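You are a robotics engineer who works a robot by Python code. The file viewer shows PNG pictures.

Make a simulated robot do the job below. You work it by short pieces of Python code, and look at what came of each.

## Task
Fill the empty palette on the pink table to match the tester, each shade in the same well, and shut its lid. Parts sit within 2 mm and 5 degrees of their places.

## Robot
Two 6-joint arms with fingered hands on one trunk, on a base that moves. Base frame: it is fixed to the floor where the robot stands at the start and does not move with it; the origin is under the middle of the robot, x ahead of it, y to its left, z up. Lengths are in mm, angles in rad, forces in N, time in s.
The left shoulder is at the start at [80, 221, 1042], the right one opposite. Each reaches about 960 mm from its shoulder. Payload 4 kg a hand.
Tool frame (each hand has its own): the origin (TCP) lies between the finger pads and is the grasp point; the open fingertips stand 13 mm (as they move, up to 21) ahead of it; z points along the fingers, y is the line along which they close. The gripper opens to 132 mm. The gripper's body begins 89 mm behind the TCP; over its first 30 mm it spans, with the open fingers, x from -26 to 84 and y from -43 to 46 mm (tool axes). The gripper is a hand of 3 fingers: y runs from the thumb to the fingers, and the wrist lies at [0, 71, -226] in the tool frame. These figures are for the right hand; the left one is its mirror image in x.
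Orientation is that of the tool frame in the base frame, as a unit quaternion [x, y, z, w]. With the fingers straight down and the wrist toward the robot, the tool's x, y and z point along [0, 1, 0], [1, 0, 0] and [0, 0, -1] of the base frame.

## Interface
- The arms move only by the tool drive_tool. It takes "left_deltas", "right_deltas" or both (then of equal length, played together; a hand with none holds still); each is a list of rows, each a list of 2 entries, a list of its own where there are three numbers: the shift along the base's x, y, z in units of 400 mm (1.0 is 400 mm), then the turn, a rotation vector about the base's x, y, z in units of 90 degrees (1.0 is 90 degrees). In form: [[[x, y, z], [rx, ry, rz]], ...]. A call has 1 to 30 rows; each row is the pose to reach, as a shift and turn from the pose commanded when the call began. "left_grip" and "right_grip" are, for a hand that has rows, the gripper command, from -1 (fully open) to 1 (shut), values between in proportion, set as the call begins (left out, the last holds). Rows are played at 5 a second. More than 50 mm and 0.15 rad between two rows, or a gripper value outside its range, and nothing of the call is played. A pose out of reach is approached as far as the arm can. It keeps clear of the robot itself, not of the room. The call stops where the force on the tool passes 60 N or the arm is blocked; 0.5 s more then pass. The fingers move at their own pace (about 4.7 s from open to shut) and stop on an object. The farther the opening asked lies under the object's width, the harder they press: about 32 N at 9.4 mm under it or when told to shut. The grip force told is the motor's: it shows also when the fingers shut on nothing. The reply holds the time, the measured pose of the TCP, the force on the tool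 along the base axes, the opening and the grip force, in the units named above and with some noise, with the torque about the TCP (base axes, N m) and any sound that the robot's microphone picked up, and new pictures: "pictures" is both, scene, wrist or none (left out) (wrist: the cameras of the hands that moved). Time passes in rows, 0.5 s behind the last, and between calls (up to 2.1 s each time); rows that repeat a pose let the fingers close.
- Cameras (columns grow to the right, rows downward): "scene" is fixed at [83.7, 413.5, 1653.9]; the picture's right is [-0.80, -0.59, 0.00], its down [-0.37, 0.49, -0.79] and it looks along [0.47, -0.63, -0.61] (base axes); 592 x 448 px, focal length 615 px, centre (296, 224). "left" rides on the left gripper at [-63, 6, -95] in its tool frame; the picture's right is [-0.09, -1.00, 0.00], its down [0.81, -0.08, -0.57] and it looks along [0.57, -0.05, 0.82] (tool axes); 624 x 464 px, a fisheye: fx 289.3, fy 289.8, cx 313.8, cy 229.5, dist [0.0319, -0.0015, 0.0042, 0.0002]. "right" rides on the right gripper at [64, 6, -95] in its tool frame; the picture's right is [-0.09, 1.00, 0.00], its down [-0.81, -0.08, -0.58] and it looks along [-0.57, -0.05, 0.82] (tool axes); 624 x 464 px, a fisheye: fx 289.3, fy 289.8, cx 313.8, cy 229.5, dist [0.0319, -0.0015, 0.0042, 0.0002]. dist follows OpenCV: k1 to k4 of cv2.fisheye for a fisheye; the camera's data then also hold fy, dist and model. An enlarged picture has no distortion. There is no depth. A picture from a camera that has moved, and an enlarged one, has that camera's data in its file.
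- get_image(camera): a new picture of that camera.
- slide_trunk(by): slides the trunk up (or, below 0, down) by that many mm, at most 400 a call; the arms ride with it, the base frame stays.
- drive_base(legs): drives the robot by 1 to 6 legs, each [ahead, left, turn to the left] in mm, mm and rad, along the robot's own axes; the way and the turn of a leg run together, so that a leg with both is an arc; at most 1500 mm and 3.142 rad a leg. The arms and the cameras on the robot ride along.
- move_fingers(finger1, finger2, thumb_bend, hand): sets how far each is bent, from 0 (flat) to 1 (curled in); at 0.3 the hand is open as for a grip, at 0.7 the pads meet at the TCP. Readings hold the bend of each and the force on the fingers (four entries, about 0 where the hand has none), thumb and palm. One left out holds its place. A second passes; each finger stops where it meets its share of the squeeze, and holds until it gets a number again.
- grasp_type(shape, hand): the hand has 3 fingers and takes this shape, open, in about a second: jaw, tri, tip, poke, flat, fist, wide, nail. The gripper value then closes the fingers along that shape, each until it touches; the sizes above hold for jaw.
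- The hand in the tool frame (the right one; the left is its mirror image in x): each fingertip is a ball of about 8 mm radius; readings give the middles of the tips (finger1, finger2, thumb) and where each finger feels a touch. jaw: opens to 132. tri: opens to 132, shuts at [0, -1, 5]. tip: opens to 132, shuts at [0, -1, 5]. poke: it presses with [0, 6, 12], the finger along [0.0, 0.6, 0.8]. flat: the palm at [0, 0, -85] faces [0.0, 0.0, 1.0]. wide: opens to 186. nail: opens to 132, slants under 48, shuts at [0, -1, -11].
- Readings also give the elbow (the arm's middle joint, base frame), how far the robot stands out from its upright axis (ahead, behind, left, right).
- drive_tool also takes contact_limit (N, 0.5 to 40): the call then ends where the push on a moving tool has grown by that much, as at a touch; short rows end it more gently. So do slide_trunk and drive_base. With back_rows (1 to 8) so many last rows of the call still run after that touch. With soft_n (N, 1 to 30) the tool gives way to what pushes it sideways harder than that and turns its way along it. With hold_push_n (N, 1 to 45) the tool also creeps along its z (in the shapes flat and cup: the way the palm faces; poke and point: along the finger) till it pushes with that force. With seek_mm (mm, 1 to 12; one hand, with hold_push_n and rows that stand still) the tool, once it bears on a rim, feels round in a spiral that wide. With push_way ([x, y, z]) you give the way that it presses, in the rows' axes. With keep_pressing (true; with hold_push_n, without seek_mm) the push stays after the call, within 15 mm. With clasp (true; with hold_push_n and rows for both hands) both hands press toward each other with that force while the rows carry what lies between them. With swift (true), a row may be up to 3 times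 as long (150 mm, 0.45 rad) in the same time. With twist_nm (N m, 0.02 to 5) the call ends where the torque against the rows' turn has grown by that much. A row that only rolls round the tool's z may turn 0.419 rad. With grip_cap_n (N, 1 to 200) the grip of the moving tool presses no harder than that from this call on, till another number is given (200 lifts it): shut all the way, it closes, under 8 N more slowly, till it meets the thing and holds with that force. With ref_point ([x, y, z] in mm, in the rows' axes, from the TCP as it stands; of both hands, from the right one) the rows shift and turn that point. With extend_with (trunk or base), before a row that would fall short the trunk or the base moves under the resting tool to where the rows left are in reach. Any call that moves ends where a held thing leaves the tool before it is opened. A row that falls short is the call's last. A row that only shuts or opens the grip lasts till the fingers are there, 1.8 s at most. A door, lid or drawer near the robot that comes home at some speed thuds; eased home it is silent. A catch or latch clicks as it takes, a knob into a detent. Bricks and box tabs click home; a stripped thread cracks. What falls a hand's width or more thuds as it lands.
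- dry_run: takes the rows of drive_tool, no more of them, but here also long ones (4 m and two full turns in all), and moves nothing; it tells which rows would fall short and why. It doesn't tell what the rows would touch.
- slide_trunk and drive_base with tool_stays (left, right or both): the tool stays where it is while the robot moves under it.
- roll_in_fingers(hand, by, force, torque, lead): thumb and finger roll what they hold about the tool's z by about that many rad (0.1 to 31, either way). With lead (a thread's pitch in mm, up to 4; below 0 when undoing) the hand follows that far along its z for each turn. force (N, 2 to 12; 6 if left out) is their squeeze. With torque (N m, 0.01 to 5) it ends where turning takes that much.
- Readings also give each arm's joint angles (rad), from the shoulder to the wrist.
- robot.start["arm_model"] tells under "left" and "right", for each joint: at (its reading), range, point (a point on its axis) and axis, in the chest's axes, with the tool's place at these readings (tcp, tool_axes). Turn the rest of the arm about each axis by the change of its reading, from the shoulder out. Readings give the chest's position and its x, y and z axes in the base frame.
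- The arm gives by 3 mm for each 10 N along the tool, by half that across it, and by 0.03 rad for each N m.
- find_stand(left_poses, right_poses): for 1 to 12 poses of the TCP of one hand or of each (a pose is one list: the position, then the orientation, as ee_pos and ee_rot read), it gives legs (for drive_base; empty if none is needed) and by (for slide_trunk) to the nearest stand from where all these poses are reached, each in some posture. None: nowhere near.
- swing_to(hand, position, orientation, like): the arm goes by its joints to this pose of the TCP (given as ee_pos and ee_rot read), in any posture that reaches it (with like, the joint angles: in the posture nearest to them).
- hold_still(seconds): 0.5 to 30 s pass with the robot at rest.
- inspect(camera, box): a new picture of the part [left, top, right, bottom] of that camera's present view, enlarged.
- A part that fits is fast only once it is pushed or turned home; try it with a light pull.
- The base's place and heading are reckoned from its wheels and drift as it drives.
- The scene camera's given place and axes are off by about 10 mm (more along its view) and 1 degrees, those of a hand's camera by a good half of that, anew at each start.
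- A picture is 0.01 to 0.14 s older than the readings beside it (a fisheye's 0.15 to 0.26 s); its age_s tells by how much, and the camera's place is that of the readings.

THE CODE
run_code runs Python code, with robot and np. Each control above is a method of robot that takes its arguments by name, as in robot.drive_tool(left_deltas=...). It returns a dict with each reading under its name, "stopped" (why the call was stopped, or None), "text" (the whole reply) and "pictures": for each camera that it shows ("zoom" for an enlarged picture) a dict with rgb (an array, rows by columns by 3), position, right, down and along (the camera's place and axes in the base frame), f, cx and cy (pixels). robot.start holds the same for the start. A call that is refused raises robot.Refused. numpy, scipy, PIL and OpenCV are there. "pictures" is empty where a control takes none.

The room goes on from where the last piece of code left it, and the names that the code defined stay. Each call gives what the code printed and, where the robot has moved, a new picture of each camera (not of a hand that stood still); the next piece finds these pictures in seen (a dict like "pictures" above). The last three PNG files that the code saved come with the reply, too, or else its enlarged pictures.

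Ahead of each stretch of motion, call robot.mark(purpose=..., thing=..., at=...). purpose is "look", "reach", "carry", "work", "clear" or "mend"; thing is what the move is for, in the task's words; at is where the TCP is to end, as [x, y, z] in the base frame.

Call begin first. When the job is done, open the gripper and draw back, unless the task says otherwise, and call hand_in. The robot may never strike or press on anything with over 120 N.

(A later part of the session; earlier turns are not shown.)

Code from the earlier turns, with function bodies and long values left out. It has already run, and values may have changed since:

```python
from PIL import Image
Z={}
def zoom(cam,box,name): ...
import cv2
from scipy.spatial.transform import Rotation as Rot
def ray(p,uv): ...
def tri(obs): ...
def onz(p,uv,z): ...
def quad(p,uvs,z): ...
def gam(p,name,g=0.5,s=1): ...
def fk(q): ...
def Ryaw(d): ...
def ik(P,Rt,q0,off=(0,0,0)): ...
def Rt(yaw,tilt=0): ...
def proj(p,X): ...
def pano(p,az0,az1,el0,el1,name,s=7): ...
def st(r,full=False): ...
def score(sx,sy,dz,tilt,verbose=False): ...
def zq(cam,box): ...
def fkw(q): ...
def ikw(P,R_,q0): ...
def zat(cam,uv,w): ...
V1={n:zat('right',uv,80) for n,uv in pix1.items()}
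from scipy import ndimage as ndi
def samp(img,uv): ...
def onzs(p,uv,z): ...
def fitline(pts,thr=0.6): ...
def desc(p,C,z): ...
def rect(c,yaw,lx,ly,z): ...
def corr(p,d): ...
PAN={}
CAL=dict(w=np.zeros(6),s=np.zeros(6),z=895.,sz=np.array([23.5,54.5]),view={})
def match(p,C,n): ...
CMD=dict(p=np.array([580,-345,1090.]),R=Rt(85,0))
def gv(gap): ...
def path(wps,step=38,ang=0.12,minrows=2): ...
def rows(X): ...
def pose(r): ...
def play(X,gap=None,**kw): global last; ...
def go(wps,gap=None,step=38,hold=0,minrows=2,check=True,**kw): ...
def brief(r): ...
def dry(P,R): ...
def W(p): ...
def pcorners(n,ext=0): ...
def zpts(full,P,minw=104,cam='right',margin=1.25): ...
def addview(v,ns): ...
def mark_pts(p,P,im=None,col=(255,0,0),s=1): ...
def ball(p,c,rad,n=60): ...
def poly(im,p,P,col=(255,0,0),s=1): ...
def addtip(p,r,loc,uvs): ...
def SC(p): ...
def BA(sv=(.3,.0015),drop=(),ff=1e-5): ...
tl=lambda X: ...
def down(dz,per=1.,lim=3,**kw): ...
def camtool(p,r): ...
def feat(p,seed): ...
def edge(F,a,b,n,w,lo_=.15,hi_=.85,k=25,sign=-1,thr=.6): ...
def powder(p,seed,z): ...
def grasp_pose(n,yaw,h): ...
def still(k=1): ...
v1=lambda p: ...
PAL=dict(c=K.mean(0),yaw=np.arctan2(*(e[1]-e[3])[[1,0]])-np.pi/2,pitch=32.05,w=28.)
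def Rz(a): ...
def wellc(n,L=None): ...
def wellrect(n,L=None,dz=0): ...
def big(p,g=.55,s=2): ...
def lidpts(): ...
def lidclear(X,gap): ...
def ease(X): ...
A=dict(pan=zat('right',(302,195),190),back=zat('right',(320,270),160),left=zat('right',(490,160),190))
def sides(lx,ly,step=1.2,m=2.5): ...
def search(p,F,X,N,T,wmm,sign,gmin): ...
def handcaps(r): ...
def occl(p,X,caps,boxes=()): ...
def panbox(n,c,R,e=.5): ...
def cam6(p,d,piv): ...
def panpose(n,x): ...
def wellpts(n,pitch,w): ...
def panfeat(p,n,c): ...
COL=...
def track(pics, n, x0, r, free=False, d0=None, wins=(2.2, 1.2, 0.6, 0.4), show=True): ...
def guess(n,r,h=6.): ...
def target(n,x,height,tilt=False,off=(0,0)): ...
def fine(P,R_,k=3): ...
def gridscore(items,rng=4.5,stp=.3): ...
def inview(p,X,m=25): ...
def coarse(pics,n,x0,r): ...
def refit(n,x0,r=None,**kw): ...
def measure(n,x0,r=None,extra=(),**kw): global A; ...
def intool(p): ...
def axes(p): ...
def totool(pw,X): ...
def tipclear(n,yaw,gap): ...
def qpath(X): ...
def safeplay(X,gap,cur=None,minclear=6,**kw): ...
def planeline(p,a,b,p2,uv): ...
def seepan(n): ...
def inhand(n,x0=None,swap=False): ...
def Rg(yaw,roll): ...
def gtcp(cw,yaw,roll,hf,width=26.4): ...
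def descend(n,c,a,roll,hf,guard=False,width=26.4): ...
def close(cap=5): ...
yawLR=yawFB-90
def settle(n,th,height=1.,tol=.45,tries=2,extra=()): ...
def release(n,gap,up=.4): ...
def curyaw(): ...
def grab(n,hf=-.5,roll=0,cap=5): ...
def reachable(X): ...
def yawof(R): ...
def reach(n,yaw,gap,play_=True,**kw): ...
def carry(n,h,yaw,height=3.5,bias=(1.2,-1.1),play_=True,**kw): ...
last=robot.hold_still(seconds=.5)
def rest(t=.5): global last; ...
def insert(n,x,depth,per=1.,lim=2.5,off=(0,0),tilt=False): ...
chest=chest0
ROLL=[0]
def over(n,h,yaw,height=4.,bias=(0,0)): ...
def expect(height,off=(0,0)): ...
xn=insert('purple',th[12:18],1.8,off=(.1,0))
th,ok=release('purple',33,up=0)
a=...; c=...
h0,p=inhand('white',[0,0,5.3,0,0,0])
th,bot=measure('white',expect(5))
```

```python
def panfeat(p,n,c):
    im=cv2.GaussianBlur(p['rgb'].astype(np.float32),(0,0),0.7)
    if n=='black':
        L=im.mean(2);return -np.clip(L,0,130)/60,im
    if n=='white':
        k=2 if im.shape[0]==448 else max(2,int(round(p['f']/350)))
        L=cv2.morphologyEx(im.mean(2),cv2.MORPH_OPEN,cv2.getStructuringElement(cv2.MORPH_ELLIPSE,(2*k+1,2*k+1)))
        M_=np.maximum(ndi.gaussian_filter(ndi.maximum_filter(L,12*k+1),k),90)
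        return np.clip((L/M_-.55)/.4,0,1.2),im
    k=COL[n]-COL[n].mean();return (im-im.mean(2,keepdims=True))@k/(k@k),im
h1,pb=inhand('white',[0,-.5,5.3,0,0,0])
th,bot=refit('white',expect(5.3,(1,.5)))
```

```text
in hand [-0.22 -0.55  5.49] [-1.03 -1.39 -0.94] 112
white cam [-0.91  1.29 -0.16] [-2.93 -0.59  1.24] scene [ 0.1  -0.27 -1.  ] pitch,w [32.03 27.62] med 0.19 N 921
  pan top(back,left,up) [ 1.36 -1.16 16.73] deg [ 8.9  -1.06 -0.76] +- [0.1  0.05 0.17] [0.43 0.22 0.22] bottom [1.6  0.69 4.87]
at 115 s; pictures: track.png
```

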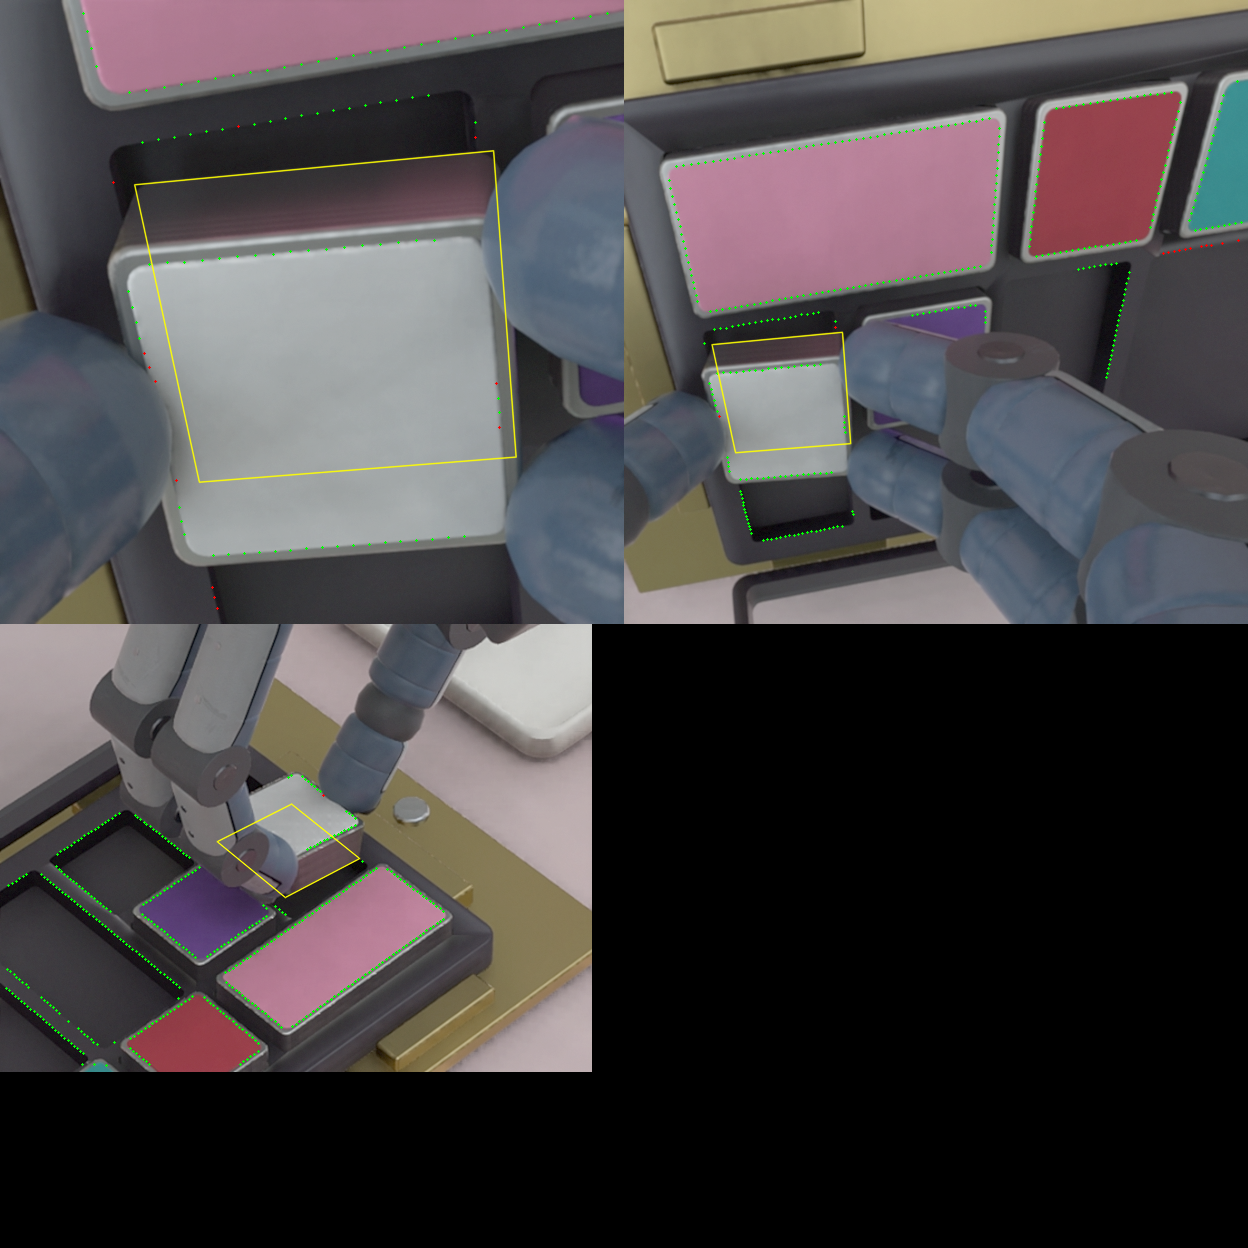

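```python
xn=insert('white',th[12:18],0.,off=(.1,-.15))
rest();brief(last)
th,bot=measure('white',xn)
Image.fromarray(big(A[-1],.8)).save('a.png')
```

```text
t 116.1 pos [ 529.3 -183.8  892.7] err [-0.04 -0.09 -0.  ] [0.08 0.31 0.14] F [-0.1, -0.4, -0.5] gap 23.1 5.0 
  tips [[11.4, 19.6, 4.8], [-11.2, 20.1, 5.4], [0.1, -20.2, 3.3]] [2.7, 2.4, 0.0, 0.1, 4.9, 0.0] q [0.524, -0.271, 0.0, 1.794, 2.599, 1.658, 1.787] chest 1551.2
  * right_touch [[10.8, 12.6, 7.0], [-11.9, 13.7, 5.7], [0.7, -14.0, 6.0]]
  * right joints allow a turn about the tool's z of [0.524, -1.047]
t 116.6 pos [ 529.5 -183.7  892.7] err [ 0.16  0.01 -0.  ] [0.08 0.31 0.14] F [-0.8, 0.0, 0.1] gap 23.1 5.4 
  tips [[11.4, 19.6, 4.8], [-11.2, 20.1, 5.4], [0.1, -20.2, 3.3]] [2.7, 2.4, 0.0, 0.0, 4.9, 0.1] q [0.524, -0.271, 0.0, 1.794, 2.599, 1.658, 1.787] chest 1551.2
  * left_mean force [-0.08, 0.16, -0.16]
  * right_mean force [0.03, -0.22, -0.41]
  * right_touch [[10.9, 12.9, 5.7], [-11.3, 13.8, 6.1], [-0.2, -13.8, 6.1]]
white cam [-0.88  1.95 -0.1 ] [-1.72 -1.59 -0.24] scene [ 0.01 -0.18 -0.87] pitch,w [32.03 27.62] med 0.19 N 840
  pan top(back,left,up) [-0.43 -2.23 11.7 ] deg [ 8.83 -0.75  0.08] +- [0.1  0.04 0.17] [0.4  0.22 0.2 ] bottom [-0.27 -0.38 -0.16]
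at 117 s; pictures: scene, right, track.png, a.png
```

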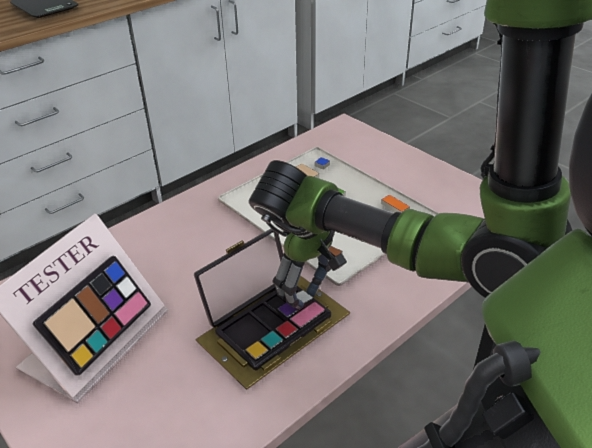

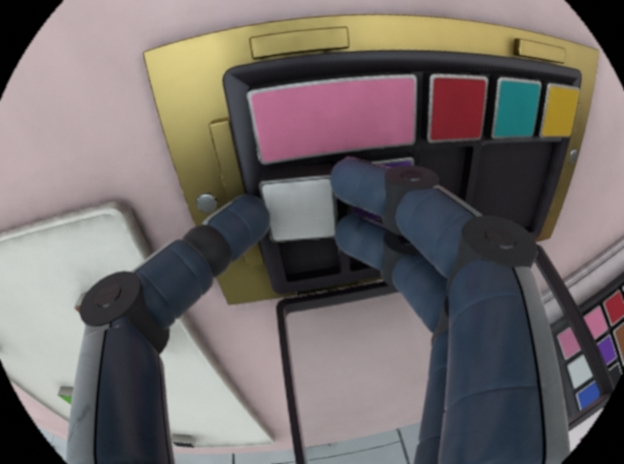

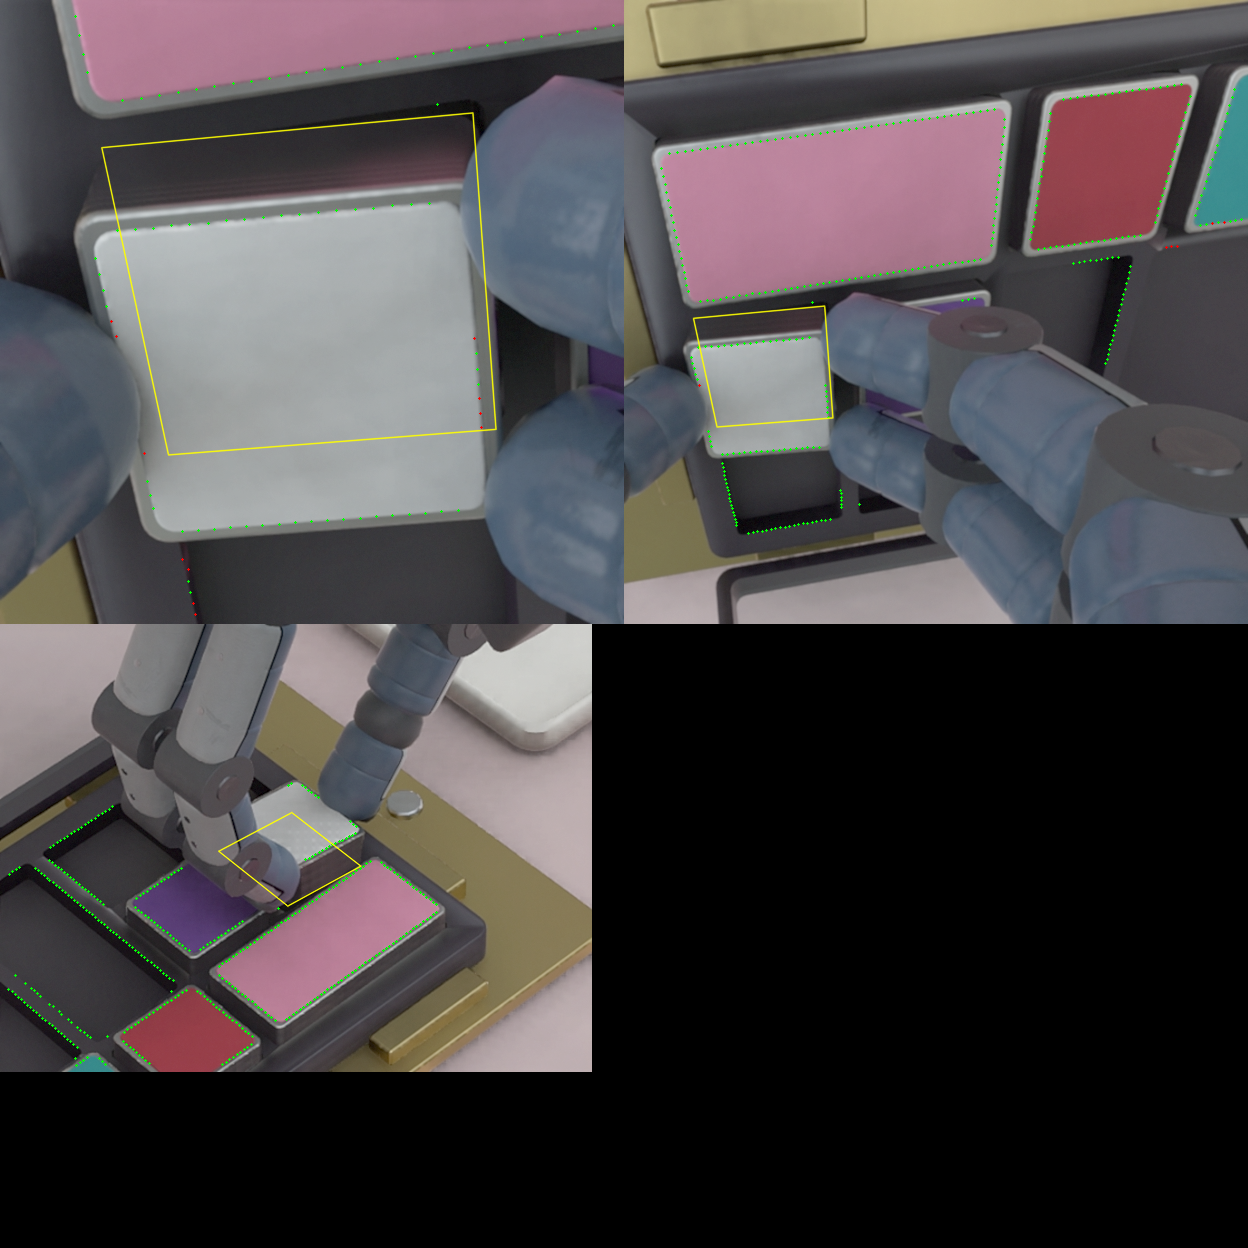

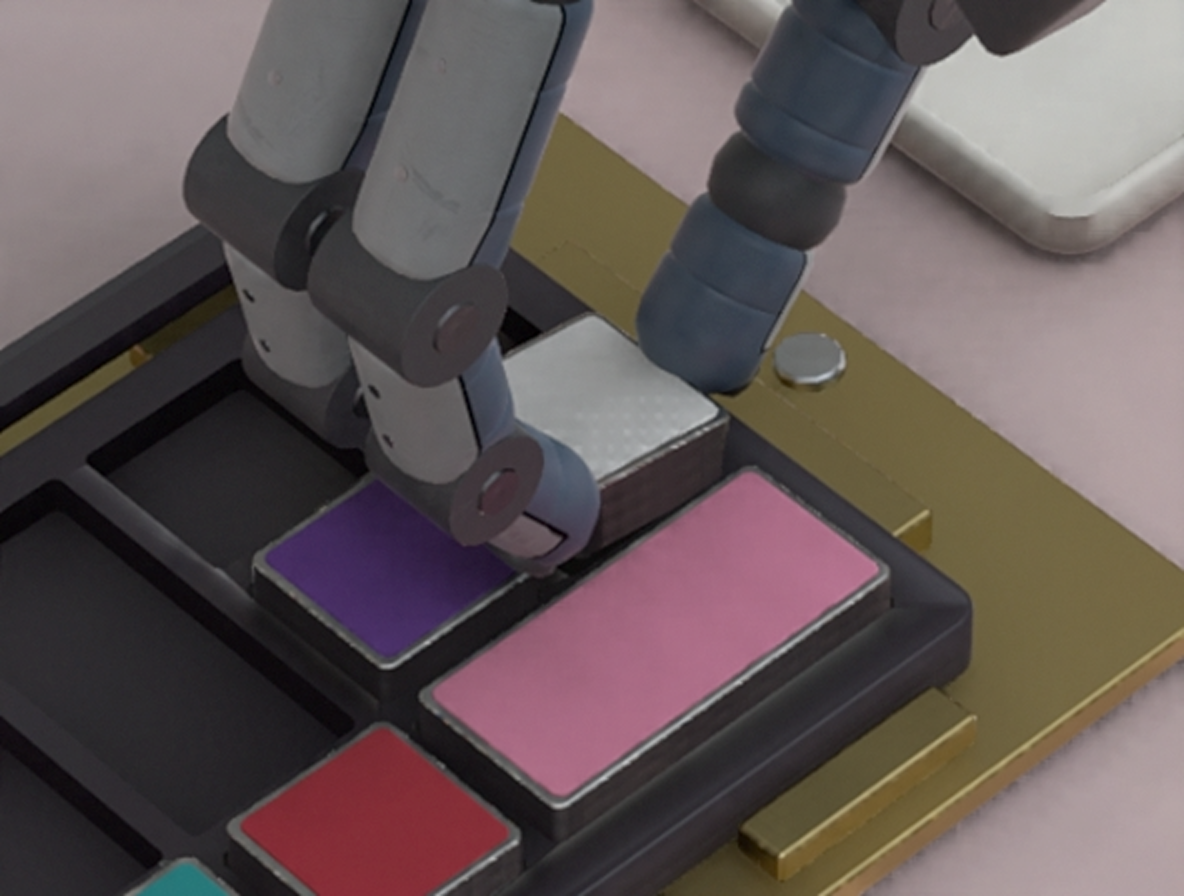

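```python
th,ok=release('white',33,up=0)
Image.fromarray(big(A[-1],.8)).save('a.png')
```

```text
t 117.6 pos [ 529.5 -183.7  892.7] err [ 0.16  0.01 -0.  ] [0.08 0.31 0.14] F [0.2, -0.6, 0.1] gap 31.6 0.2 
  tips [[11.9, 23.4, 5.1], [-11.7, 23.9, 4.5], [-0.1, -25.2, 4.2]] [0.1, 0.1, 0.0, 0.0, 0.1, 0.0] q [0.524, -0.269, 0.0, 1.794, 2.599, 1.658, 1.787] chest 1551.2
  * left_mean force [-0.05, -0.09, -0.12]
  * right_mean force [-0.21, -0.35, -0.28]
  * right joints allow a turn about the tool's z of [0.524, -1.047]
white cam [-0.92  1.89  0.06] [-1.89 -1.87 -0.44] scene [ 0.03 -0.2  -0.91] pitch,w [32.03 27.62] med 0.21 N 919
  pan top(back,left,up) [ 0.04 -0.1   5.67] deg [ 0.07 -0.54  0.15] +- [0.06 0.03 0.1 ] [0.33 0.17 0.14] bottom [ 0.15 -0.09 -6.33]
seated
at 118 s; pictures: scene, right, track.png, a.png
```

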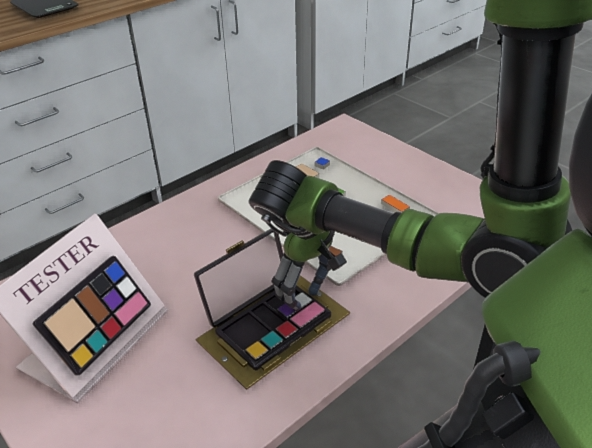

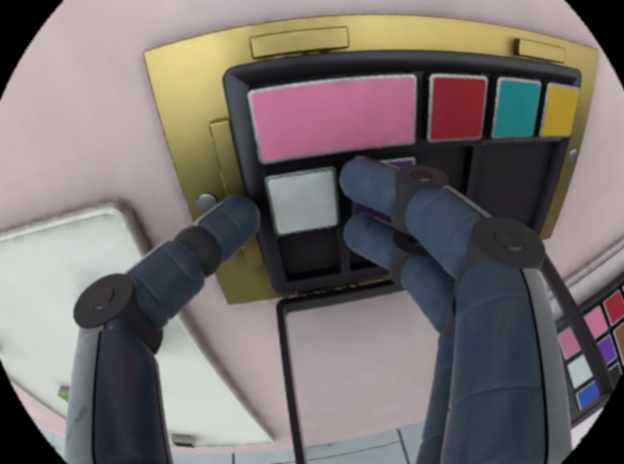

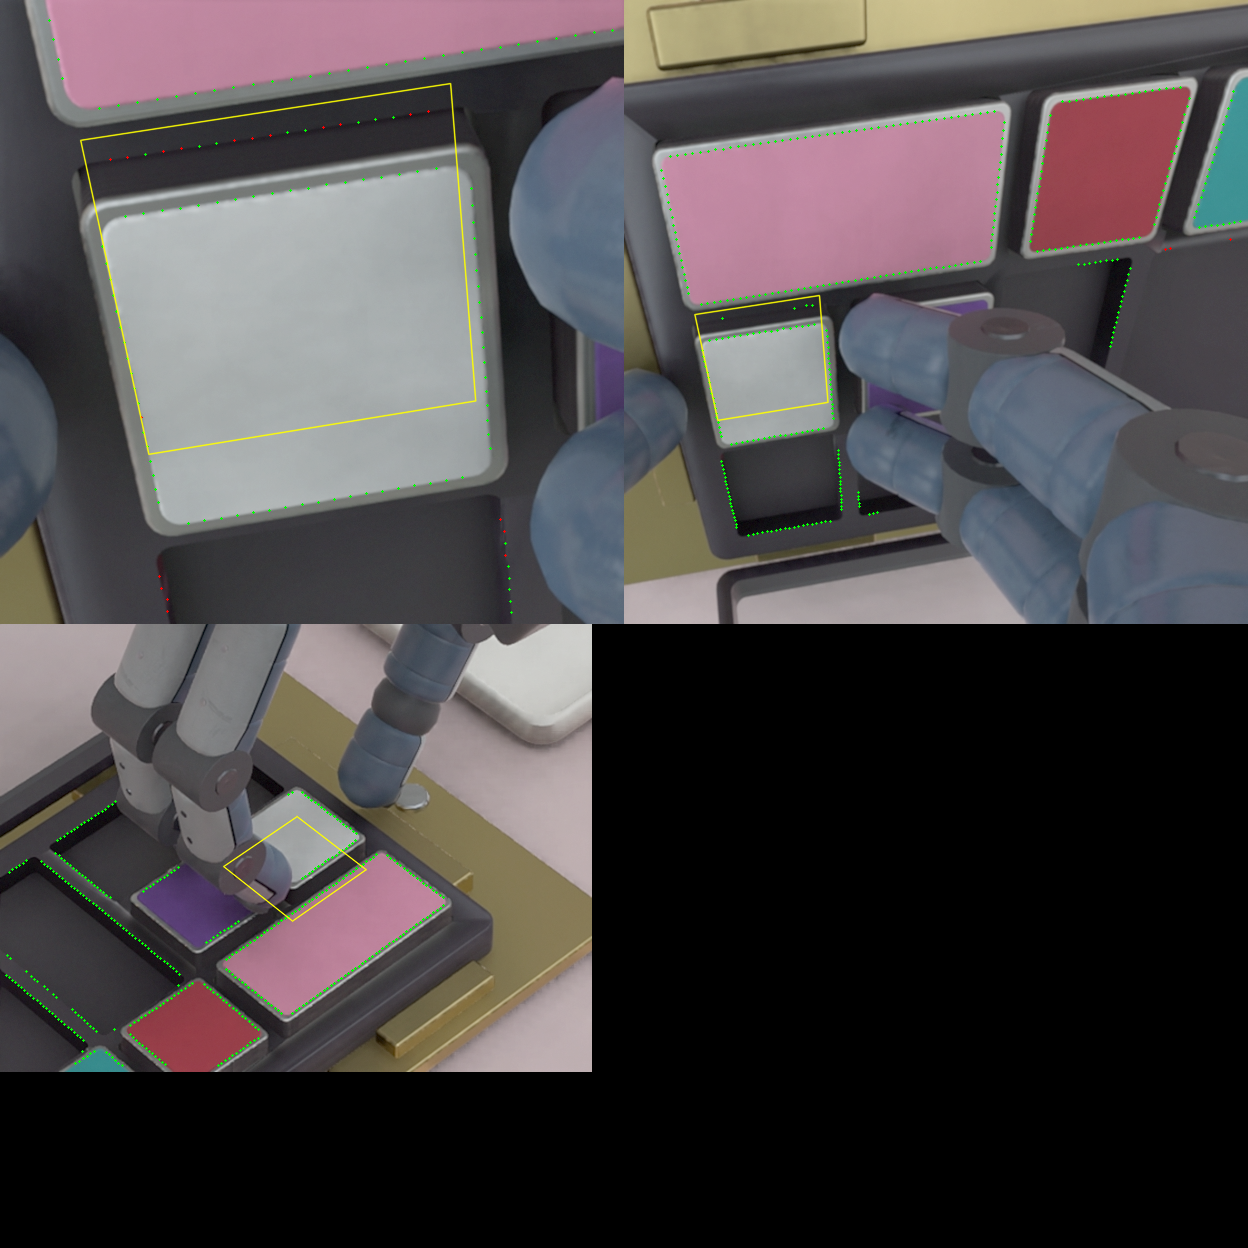

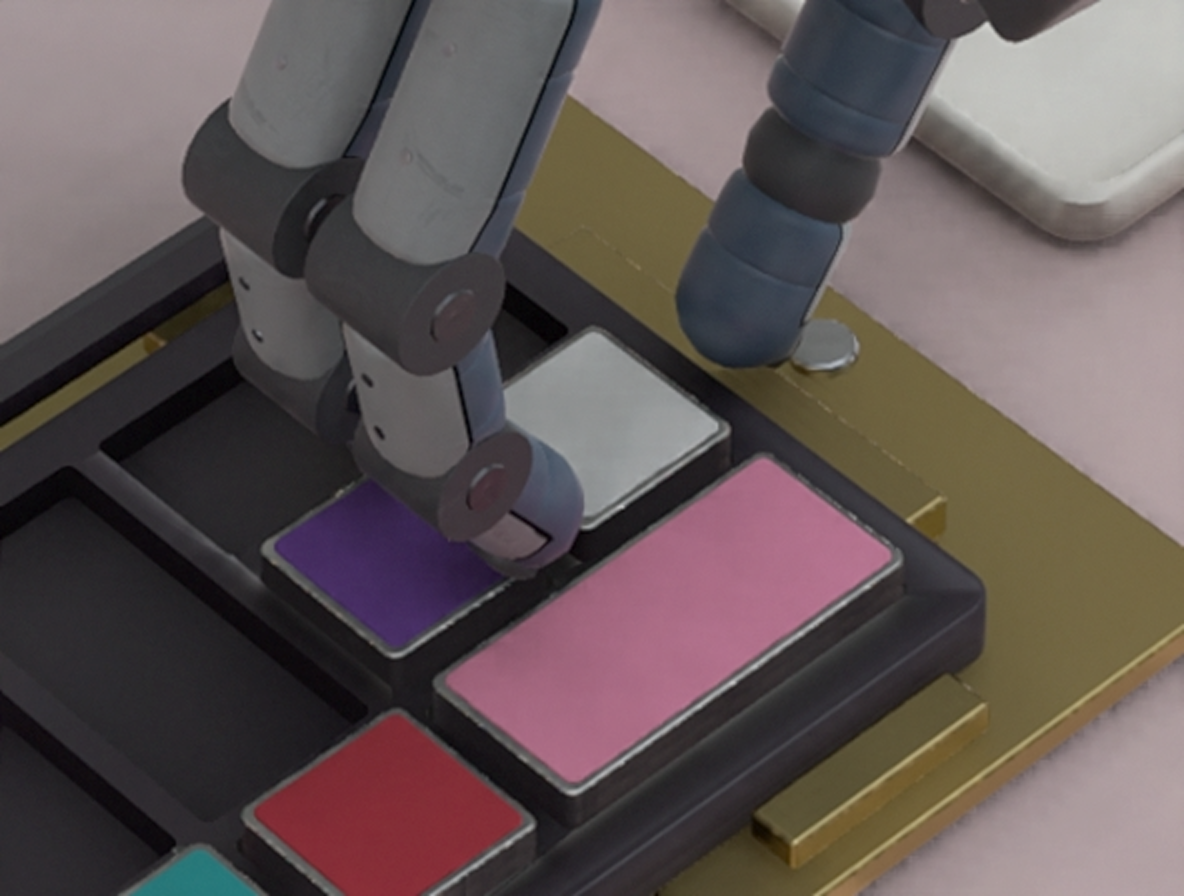

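```python
def trunk(by):
    global last,chest
    z0=last['chest position'][2];last=robot.slide_trunk(by=by);chest=np.array(last['chest position']);CMD['p']=CMD['p']+[0,0,by];brief(last)
    print('stopped',last['stopped'],'chest moved',chest[2]-z0)
def reach_far(n,by,gap):
    yaw=90+np.degrees(PAN[n][2]);R_=Rt(yaw);P=np.r_[PAN[n][:2],CAL['z']+5];c0=CMD['p'].copy();y0=curyaw()
    w=[(c0+[-1,-1,17],CMD['R']),([min(c0[0]-8,540),min(c0[1]-45,-200),926],Rt(y0+2)),([565,-305,938],Rt(y0+(yaw-y0)*.3)),(P+[0,0,18-by],R_)]
    robot.mark(purpose='reach',thing=n+' pan',at=P.tolist())
    safeplay(ease(path(w)),gap);trunk(by)
reach_far('black',-75,34)
rest();c,a=seepan('black')
print(robot.dry_run(right_deltas=[[[0,0,-18/400],[0,0,0]]])['text'])
```

```text
rows 16 lid clearance 27.0 every row is in reach
t 122.0 pos [ 809.5 -439.   976.5] err [ 0.39 -0.34  2.25] [ 0.18  0.32 -0.01] F [0.3, 0.0, 0.5] gap 33.0 0.1 
  tips [[12.0, 25.4, 6.2], [-11.1, 25.1, 5.3], [0.0, -25.9, 3.5]] [0.1, 0.1, 0.0, 0.0, 0.0, 0.0] q [0.92, 0.754, 0.0, 0.627, 2.436, 1.442, 1.707] chest 1552.7
  * right joints allow a turn about the tool's z of [0.175, -1.047]
t 123.6 pos [ 810.4 -438.1  900.2] err [1.29 0.56 0.95] [ 0.18  0.32 -0.01] F [0.7, -0.1, 0.0] gap 33.0 0.1 
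  tips [[12.0, 25.4, 6.2], [-11.1, 25.1, 5.3], [0.0, -25.9, 3.5]] [0.1, 0.0, 0.1, 0.0, 0.1, 0.1] q [0.92, 0.752, 0.0, 0.632, 2.436, 1.443, 1.705] chest 1475.6
stopped None chest moved -77.10000000000014
black seen at [0.68 0.84] 0.01 0.27 N 104 / 108 in tool [-0.39  0.45 23.34] -0.01
every row is in reach
right fingertips at the last pose, as now bent (base frame): [[807.0, -411.0, 876.0], [830.0, -420.0, 876.0], [800.0, -463.0, 877.0]]
at 124 s; pictures: scene, right, left, pan.png
```

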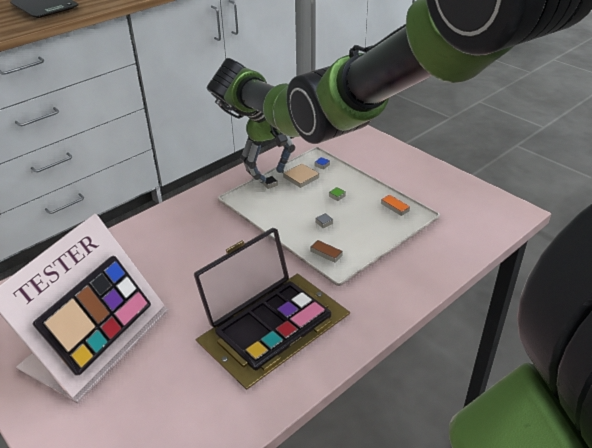

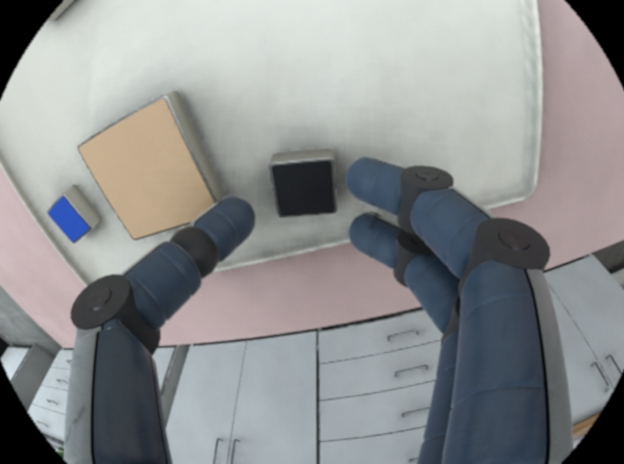

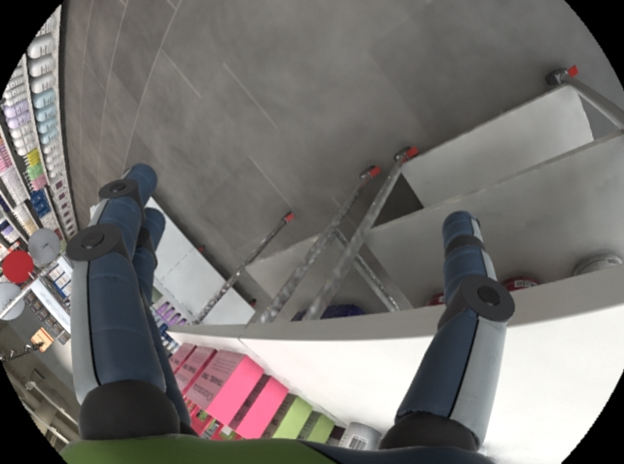

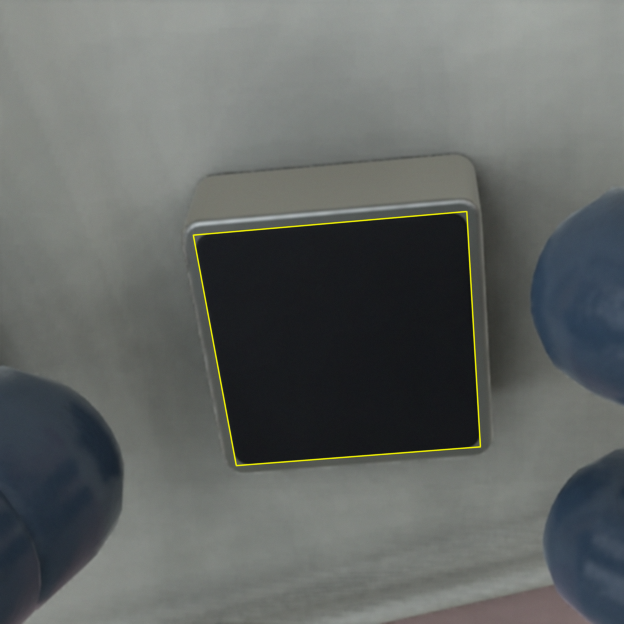

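```python
descend('black',c,a,0,0);r=close()
h0,p=inhand('black',[0,0,5.1,0,0,0])
assert h0[2]<6.3 and abs(h0[0])<1.8
def carry(n,h,yaw,height=3.5,bias=(.6,-1.2),play_=True,**kw):
    P,R_=over(n,h,yaw,height,bias);c0=CMD['p'].copy();y0=curyaw()
    m=np.array([552,-295,934.]);d=m-c0;d[2]=0;L=np.linalg.norm(d);w=[]
    if c0[2]<900:
        w=[(c0+[0,0,19],CMD['R'])]
        if L>110: w.append((c0+d/L*45+[0,0,45],Rt(y0+(84-y0)*.15)))
    if L>60: w.append((m,Rt(84+(y0-84)*.2)))
    w+=[([min(P[0]-12,540),min(P[1]-45,-200),928],Rg(yaw+3,ROLL[0]*.7)),(P+[-2,-3,13],R_)]
    X=ease(path(w+[(P,R_)],ang=.14))
    if not play_: return X
    robot.mark(purpose='carry',thing=n+' pan',at=(P-[0,0,height+2]).tolist())
    return safeplay(X,None,**kw)
ROLL[0]=3
r=carry('black',h0,yawLR,height=3.5,minclear=3)
rest()
h1,pb=inhand('black',h0)
th,bot=measure('black',expect(3.5))
Image.fromarray(big(A[-1],.8)).save('a.png')
```

```text
shift [  0.53   0.28 -18.24]
t 125.4 pos [ 810.6 -439.1  882.9] err [ 0.96 -0.72  1.89] [ 0.09  0.45 -0.02] F [0.9, 0.5, -0.3] gap 33.0 0.1 
  tips [[12.0, 25.4, 6.2], [-11.1, 25.1, 5.3], [0.0, -25.9, 3.5]] [0.1, 0.1, 0.0, 0.1, 0.0, 0.1] q [0.918, 0.81, 0.0, 0.464, 2.424, 1.361, 1.777] chest 1475.5
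  * right joints allow a turn about the tool's z of [0.0, -1.047]
t 126.6 pos [ 810.5 -439.2  882.4] err [ 0.86 -0.82  1.39] [ 0.09  0.45 -0.02] F [-0.2, -0.8, -0.5] gap 23.6 4.7 
  tips [[12.3, 18.7, 5.0], [-12.2, 20.0, 4.8], [0.1, -20.7, 5.0]] [3.1, 2.5, 0.1, 0.0, 5.4, 0.1] q [0.92, 0.81, 0.0, 0.464, 2.424, 1.361, 1.777] chest 1475.5
  * left_mean force [-0.37, 0.05, 0.09]
  * right_mean force [0.06, -0.06, 0.2]
  * right_touch [[10.9, 12.8, 4.1], [-11.6, 13.4, 5.1], [-0.2, -13.6, 5.3]]
  * right joints allow a turn about the tool's z of [0.0, -1.047]
in hand [ 1.19 -0.93  4.25] [-1.8  -2.8  -2.47] 111
rows 17 lid clearance 0.0 every row is in reach
[[ 0.91  0.76  0.6   2.44  1.43  1.73  0.  ]
 [ 0.91  0.64  0.89  2.44  1.54  1.61  0.  ]
 [ 0.9   0.5   1.15  2.44  1.62  1.51  0.  ]
 [ 0.9   0.38  1.34  2.44  1.67  1.45  0.  ]
 [ 0.89  0.27  1.51  2.44  1.69  1.4   0.  ]
 [ 0.89  0.16  1.65  2.44  1.71  1.36  0.  ]
 [ 0.88  0.06  1.78  2.44  1.72  1.33  0.  ]
 [ 0.86 -0.04  1.89  2.44  1.73  1.31  0.  ]
 [ 0.82 -0.14  1.99  2.44  1.73  1.32  0.  ]
 [ 0.73 -0.2   2.05  2.43  1.77  1.37  0.  ]
 [ 0.62 -0.23  2.08  2.43  1.83  1.45  0.  ]
 [ 0.51 -0.24  2.08  2.45  1.89  1.54  0.  ]
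 [ 0.41 -0.2   2.02  2.47  1.97  1.67  0.  ]
 [ 0.38 -0.15  1.94  2.49  1.99  1.76  0.  ]
 [ 0.37 -0.15  1.91  2.5   1.97  1.79  0.  ]
 [ 0.37 -0.15  1.9   2.5   1.97  1.79  0.  ]
 [ 0.37 -0.15  1.9   2.5   1.96  1.79  0.  ]]
Traceback (most recent call last):
  File "code72", line 18, in <module>
    r=carry('black',h0,yawLR,height=3.5,minclear=3)
  File "code72", line 16, in carry
    return safeplay(X,None,**kw)
  File "code39", line 30, in safeplay
    if lc<minclear or not d.startswith('every row'): print(qpath(X));raise RuntimeError('not played')
                                                                     ^^^^^^^^^^^^^^^^^^^^^^^^^^^^^^^^
RuntimeError: not played
at 127 s; pictures: scene, right, 358_zoom.png
```

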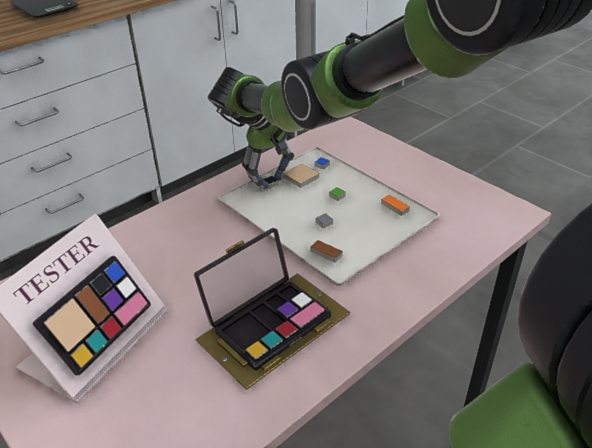

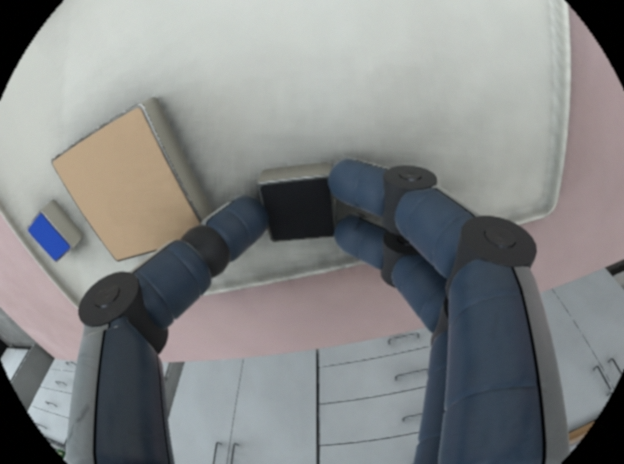

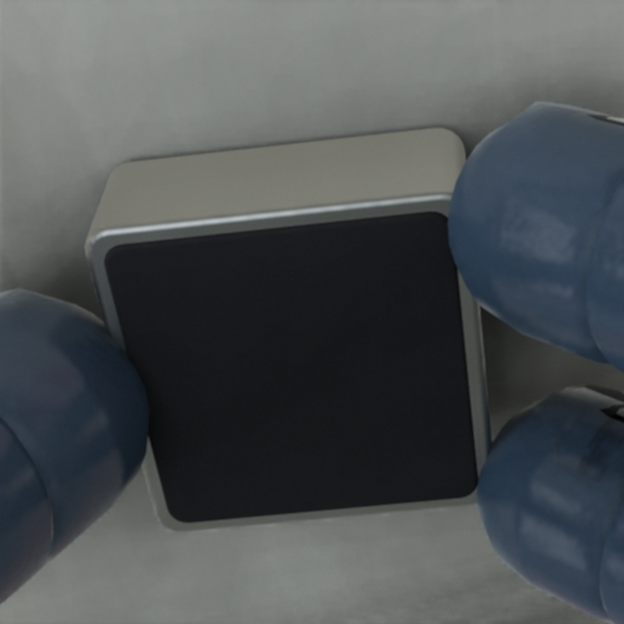

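```python
pl=lambda X:Rz(PAL['yaw']).T@(X-PAL['c'])
def onv(p,uv,v):
    o,d=ray(p,uv);o=pl(o);d=Rz(PAL['yaw']).T@d;return o+d*(v-o[1])/d[1]
pv=v1(V1['pal'])
print('palette back edge',pl(onz(pv,(300/2,1063/2),PAL['c'][2])),'right edge',pl(onz(pv,(178/2,850/2),PAL['c'][2])),'front',pl(onz(pv,(500/2,648/2),PAL['c'][2])))
print('lid top inner edge',pl(planeline(pv,(240/2,1222/2),(815/2,1226/2),SC(Z['lid']),(150,245))))
print('lid bottom inner edge',pl(planeline(pv,(140/2,1072/2),(560/2,1076/2),SC(Z['palL']),(300,97))))
print('lid left corners',onv(SC(Z['lid']),(58,292),86),onv(SC(Z['lid']),(44,287),86),onv(SC(Z['palL']),(104,222),86))
def lidclear(X,gap):
    Lp=lidpts();m=1e9;g=gap/2
    B=[([-21,-g-24,-25],[21,g+30,14]),([-25,-g*.6-52,-89],[25,g*.6+52,-25]),([-28,-60,-119],[86,60,-89]),([25,-25,-135],[92,35,-65]),([-55,-55,-200],[55,75,-119])]
    for x in X:
        R=Rot.from_rotvec(x[3:]).as_matrix()@CMD['R'];L=(Lp-x[:3])@R
        for a,b in B: m=min(m,np.linalg.norm(np.maximum(0,np.maximum(a-L,L-b)),axis=1).min())
    return m
h0=np.array([.9,-.9,4.7,0,0,np.radians(-1.8)])
X=carry('black',h0,yawLR,height=3.5,play_=False);print(lidclear(X,24))
p=SC(Z['pal']);im=big(p,.8);Lp=lidpts()[:375].reshape(25,15,3)
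poly(im,p,np.array([Lp[0,0],Lp[0,-1],Lp[-1,-1],Lp[-1,0]]),s=2);Image.fromarray(im).save('a.png')
```

```text
palette back edge [ 53.48 -17.98   0.  ] right edge [ -8.49 -85.98   0.  ] front [-53.93  -5.47   0.  ]
lid top inner edge [ 83.83  51.09 102.49]
lid bottom inner edge [56.83 -7.01  2.56]
lid left corners [ 84.05  86.   104.9 ] [ 92.24  86.   101.4 ] [52.18 86.    9.51]
2.4023242704201246
at 127 s; pictures: a.png
```

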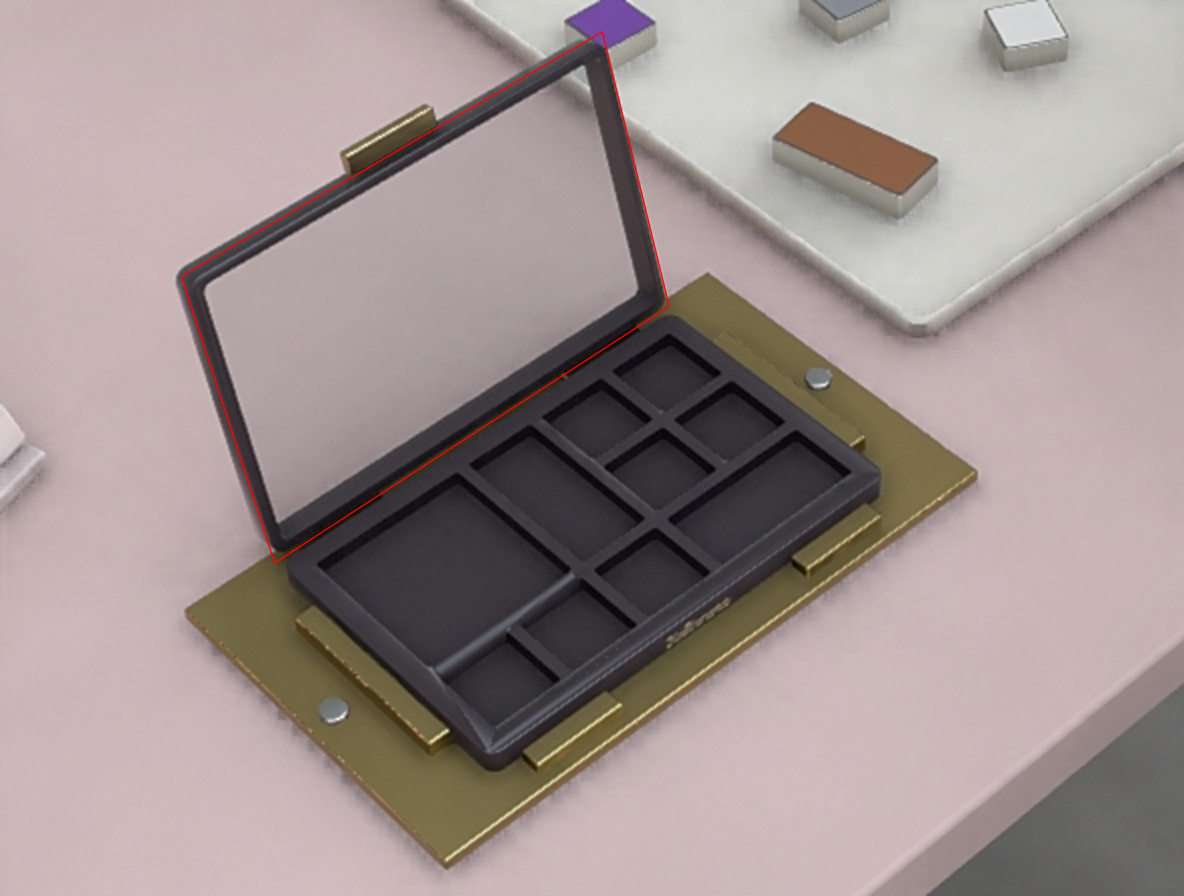

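```python
r=carry('black',h0,yawLR,height=3.5,minclear=1.5)
rest()
h1,pb=inhand('black',h0)
th,bot=measure('black',expect(3.5))
Image.fromarray(big(A[-1],.8)).save('a.png')
```

```text
rows 17 lid clearance 2.4 every row is in reach
t 131.1 pos [ 568.9 -157.   896. ] err [ 0.59 -0.86  0.08] [-0.    0.1   0.36] F [-0.3, -0.4, 0.2] gap 23.2 5.1 
  tips [[12.3, 18.7, 5.0], [-12.2, 20.0, 4.8], [0.1, -20.7, 5.0]] [3.3, 2.3, 0.0, 0.0, 5.4, 0.0] q [0.382, -0.152, 0.0, 1.909, 2.499, 1.951, 1.766] chest 1476.6
  * right_touch [[11.4, 12.8, 3.8], [-11.3, 12.3, 5.1], [-0.3, -14.3, 6.0]]
  * right joints allow a turn about the tool's z of [0.0, -1.396]
in hand [ 0.63 -0.7   4.52] [-1.12  0.07 -1.98] 111
black cam [-0.01 -0.35 -0.43] [-2.64 -1.26 -0.33] scene [ 0.03 -0.21 -1.01] pitch,w [32.03 27.62] med 0.18 N 827
  pan top(back,left,up) [ 0.71 -1.07 15.95] deg [3.96 0.06 0.49] +- [0.09 0.05 0.15] [0.37 0.21 0.17] bottom [ 0.7  -0.25  3.98]
at 132 s; pictures: scene, right, track.png, a.png
```

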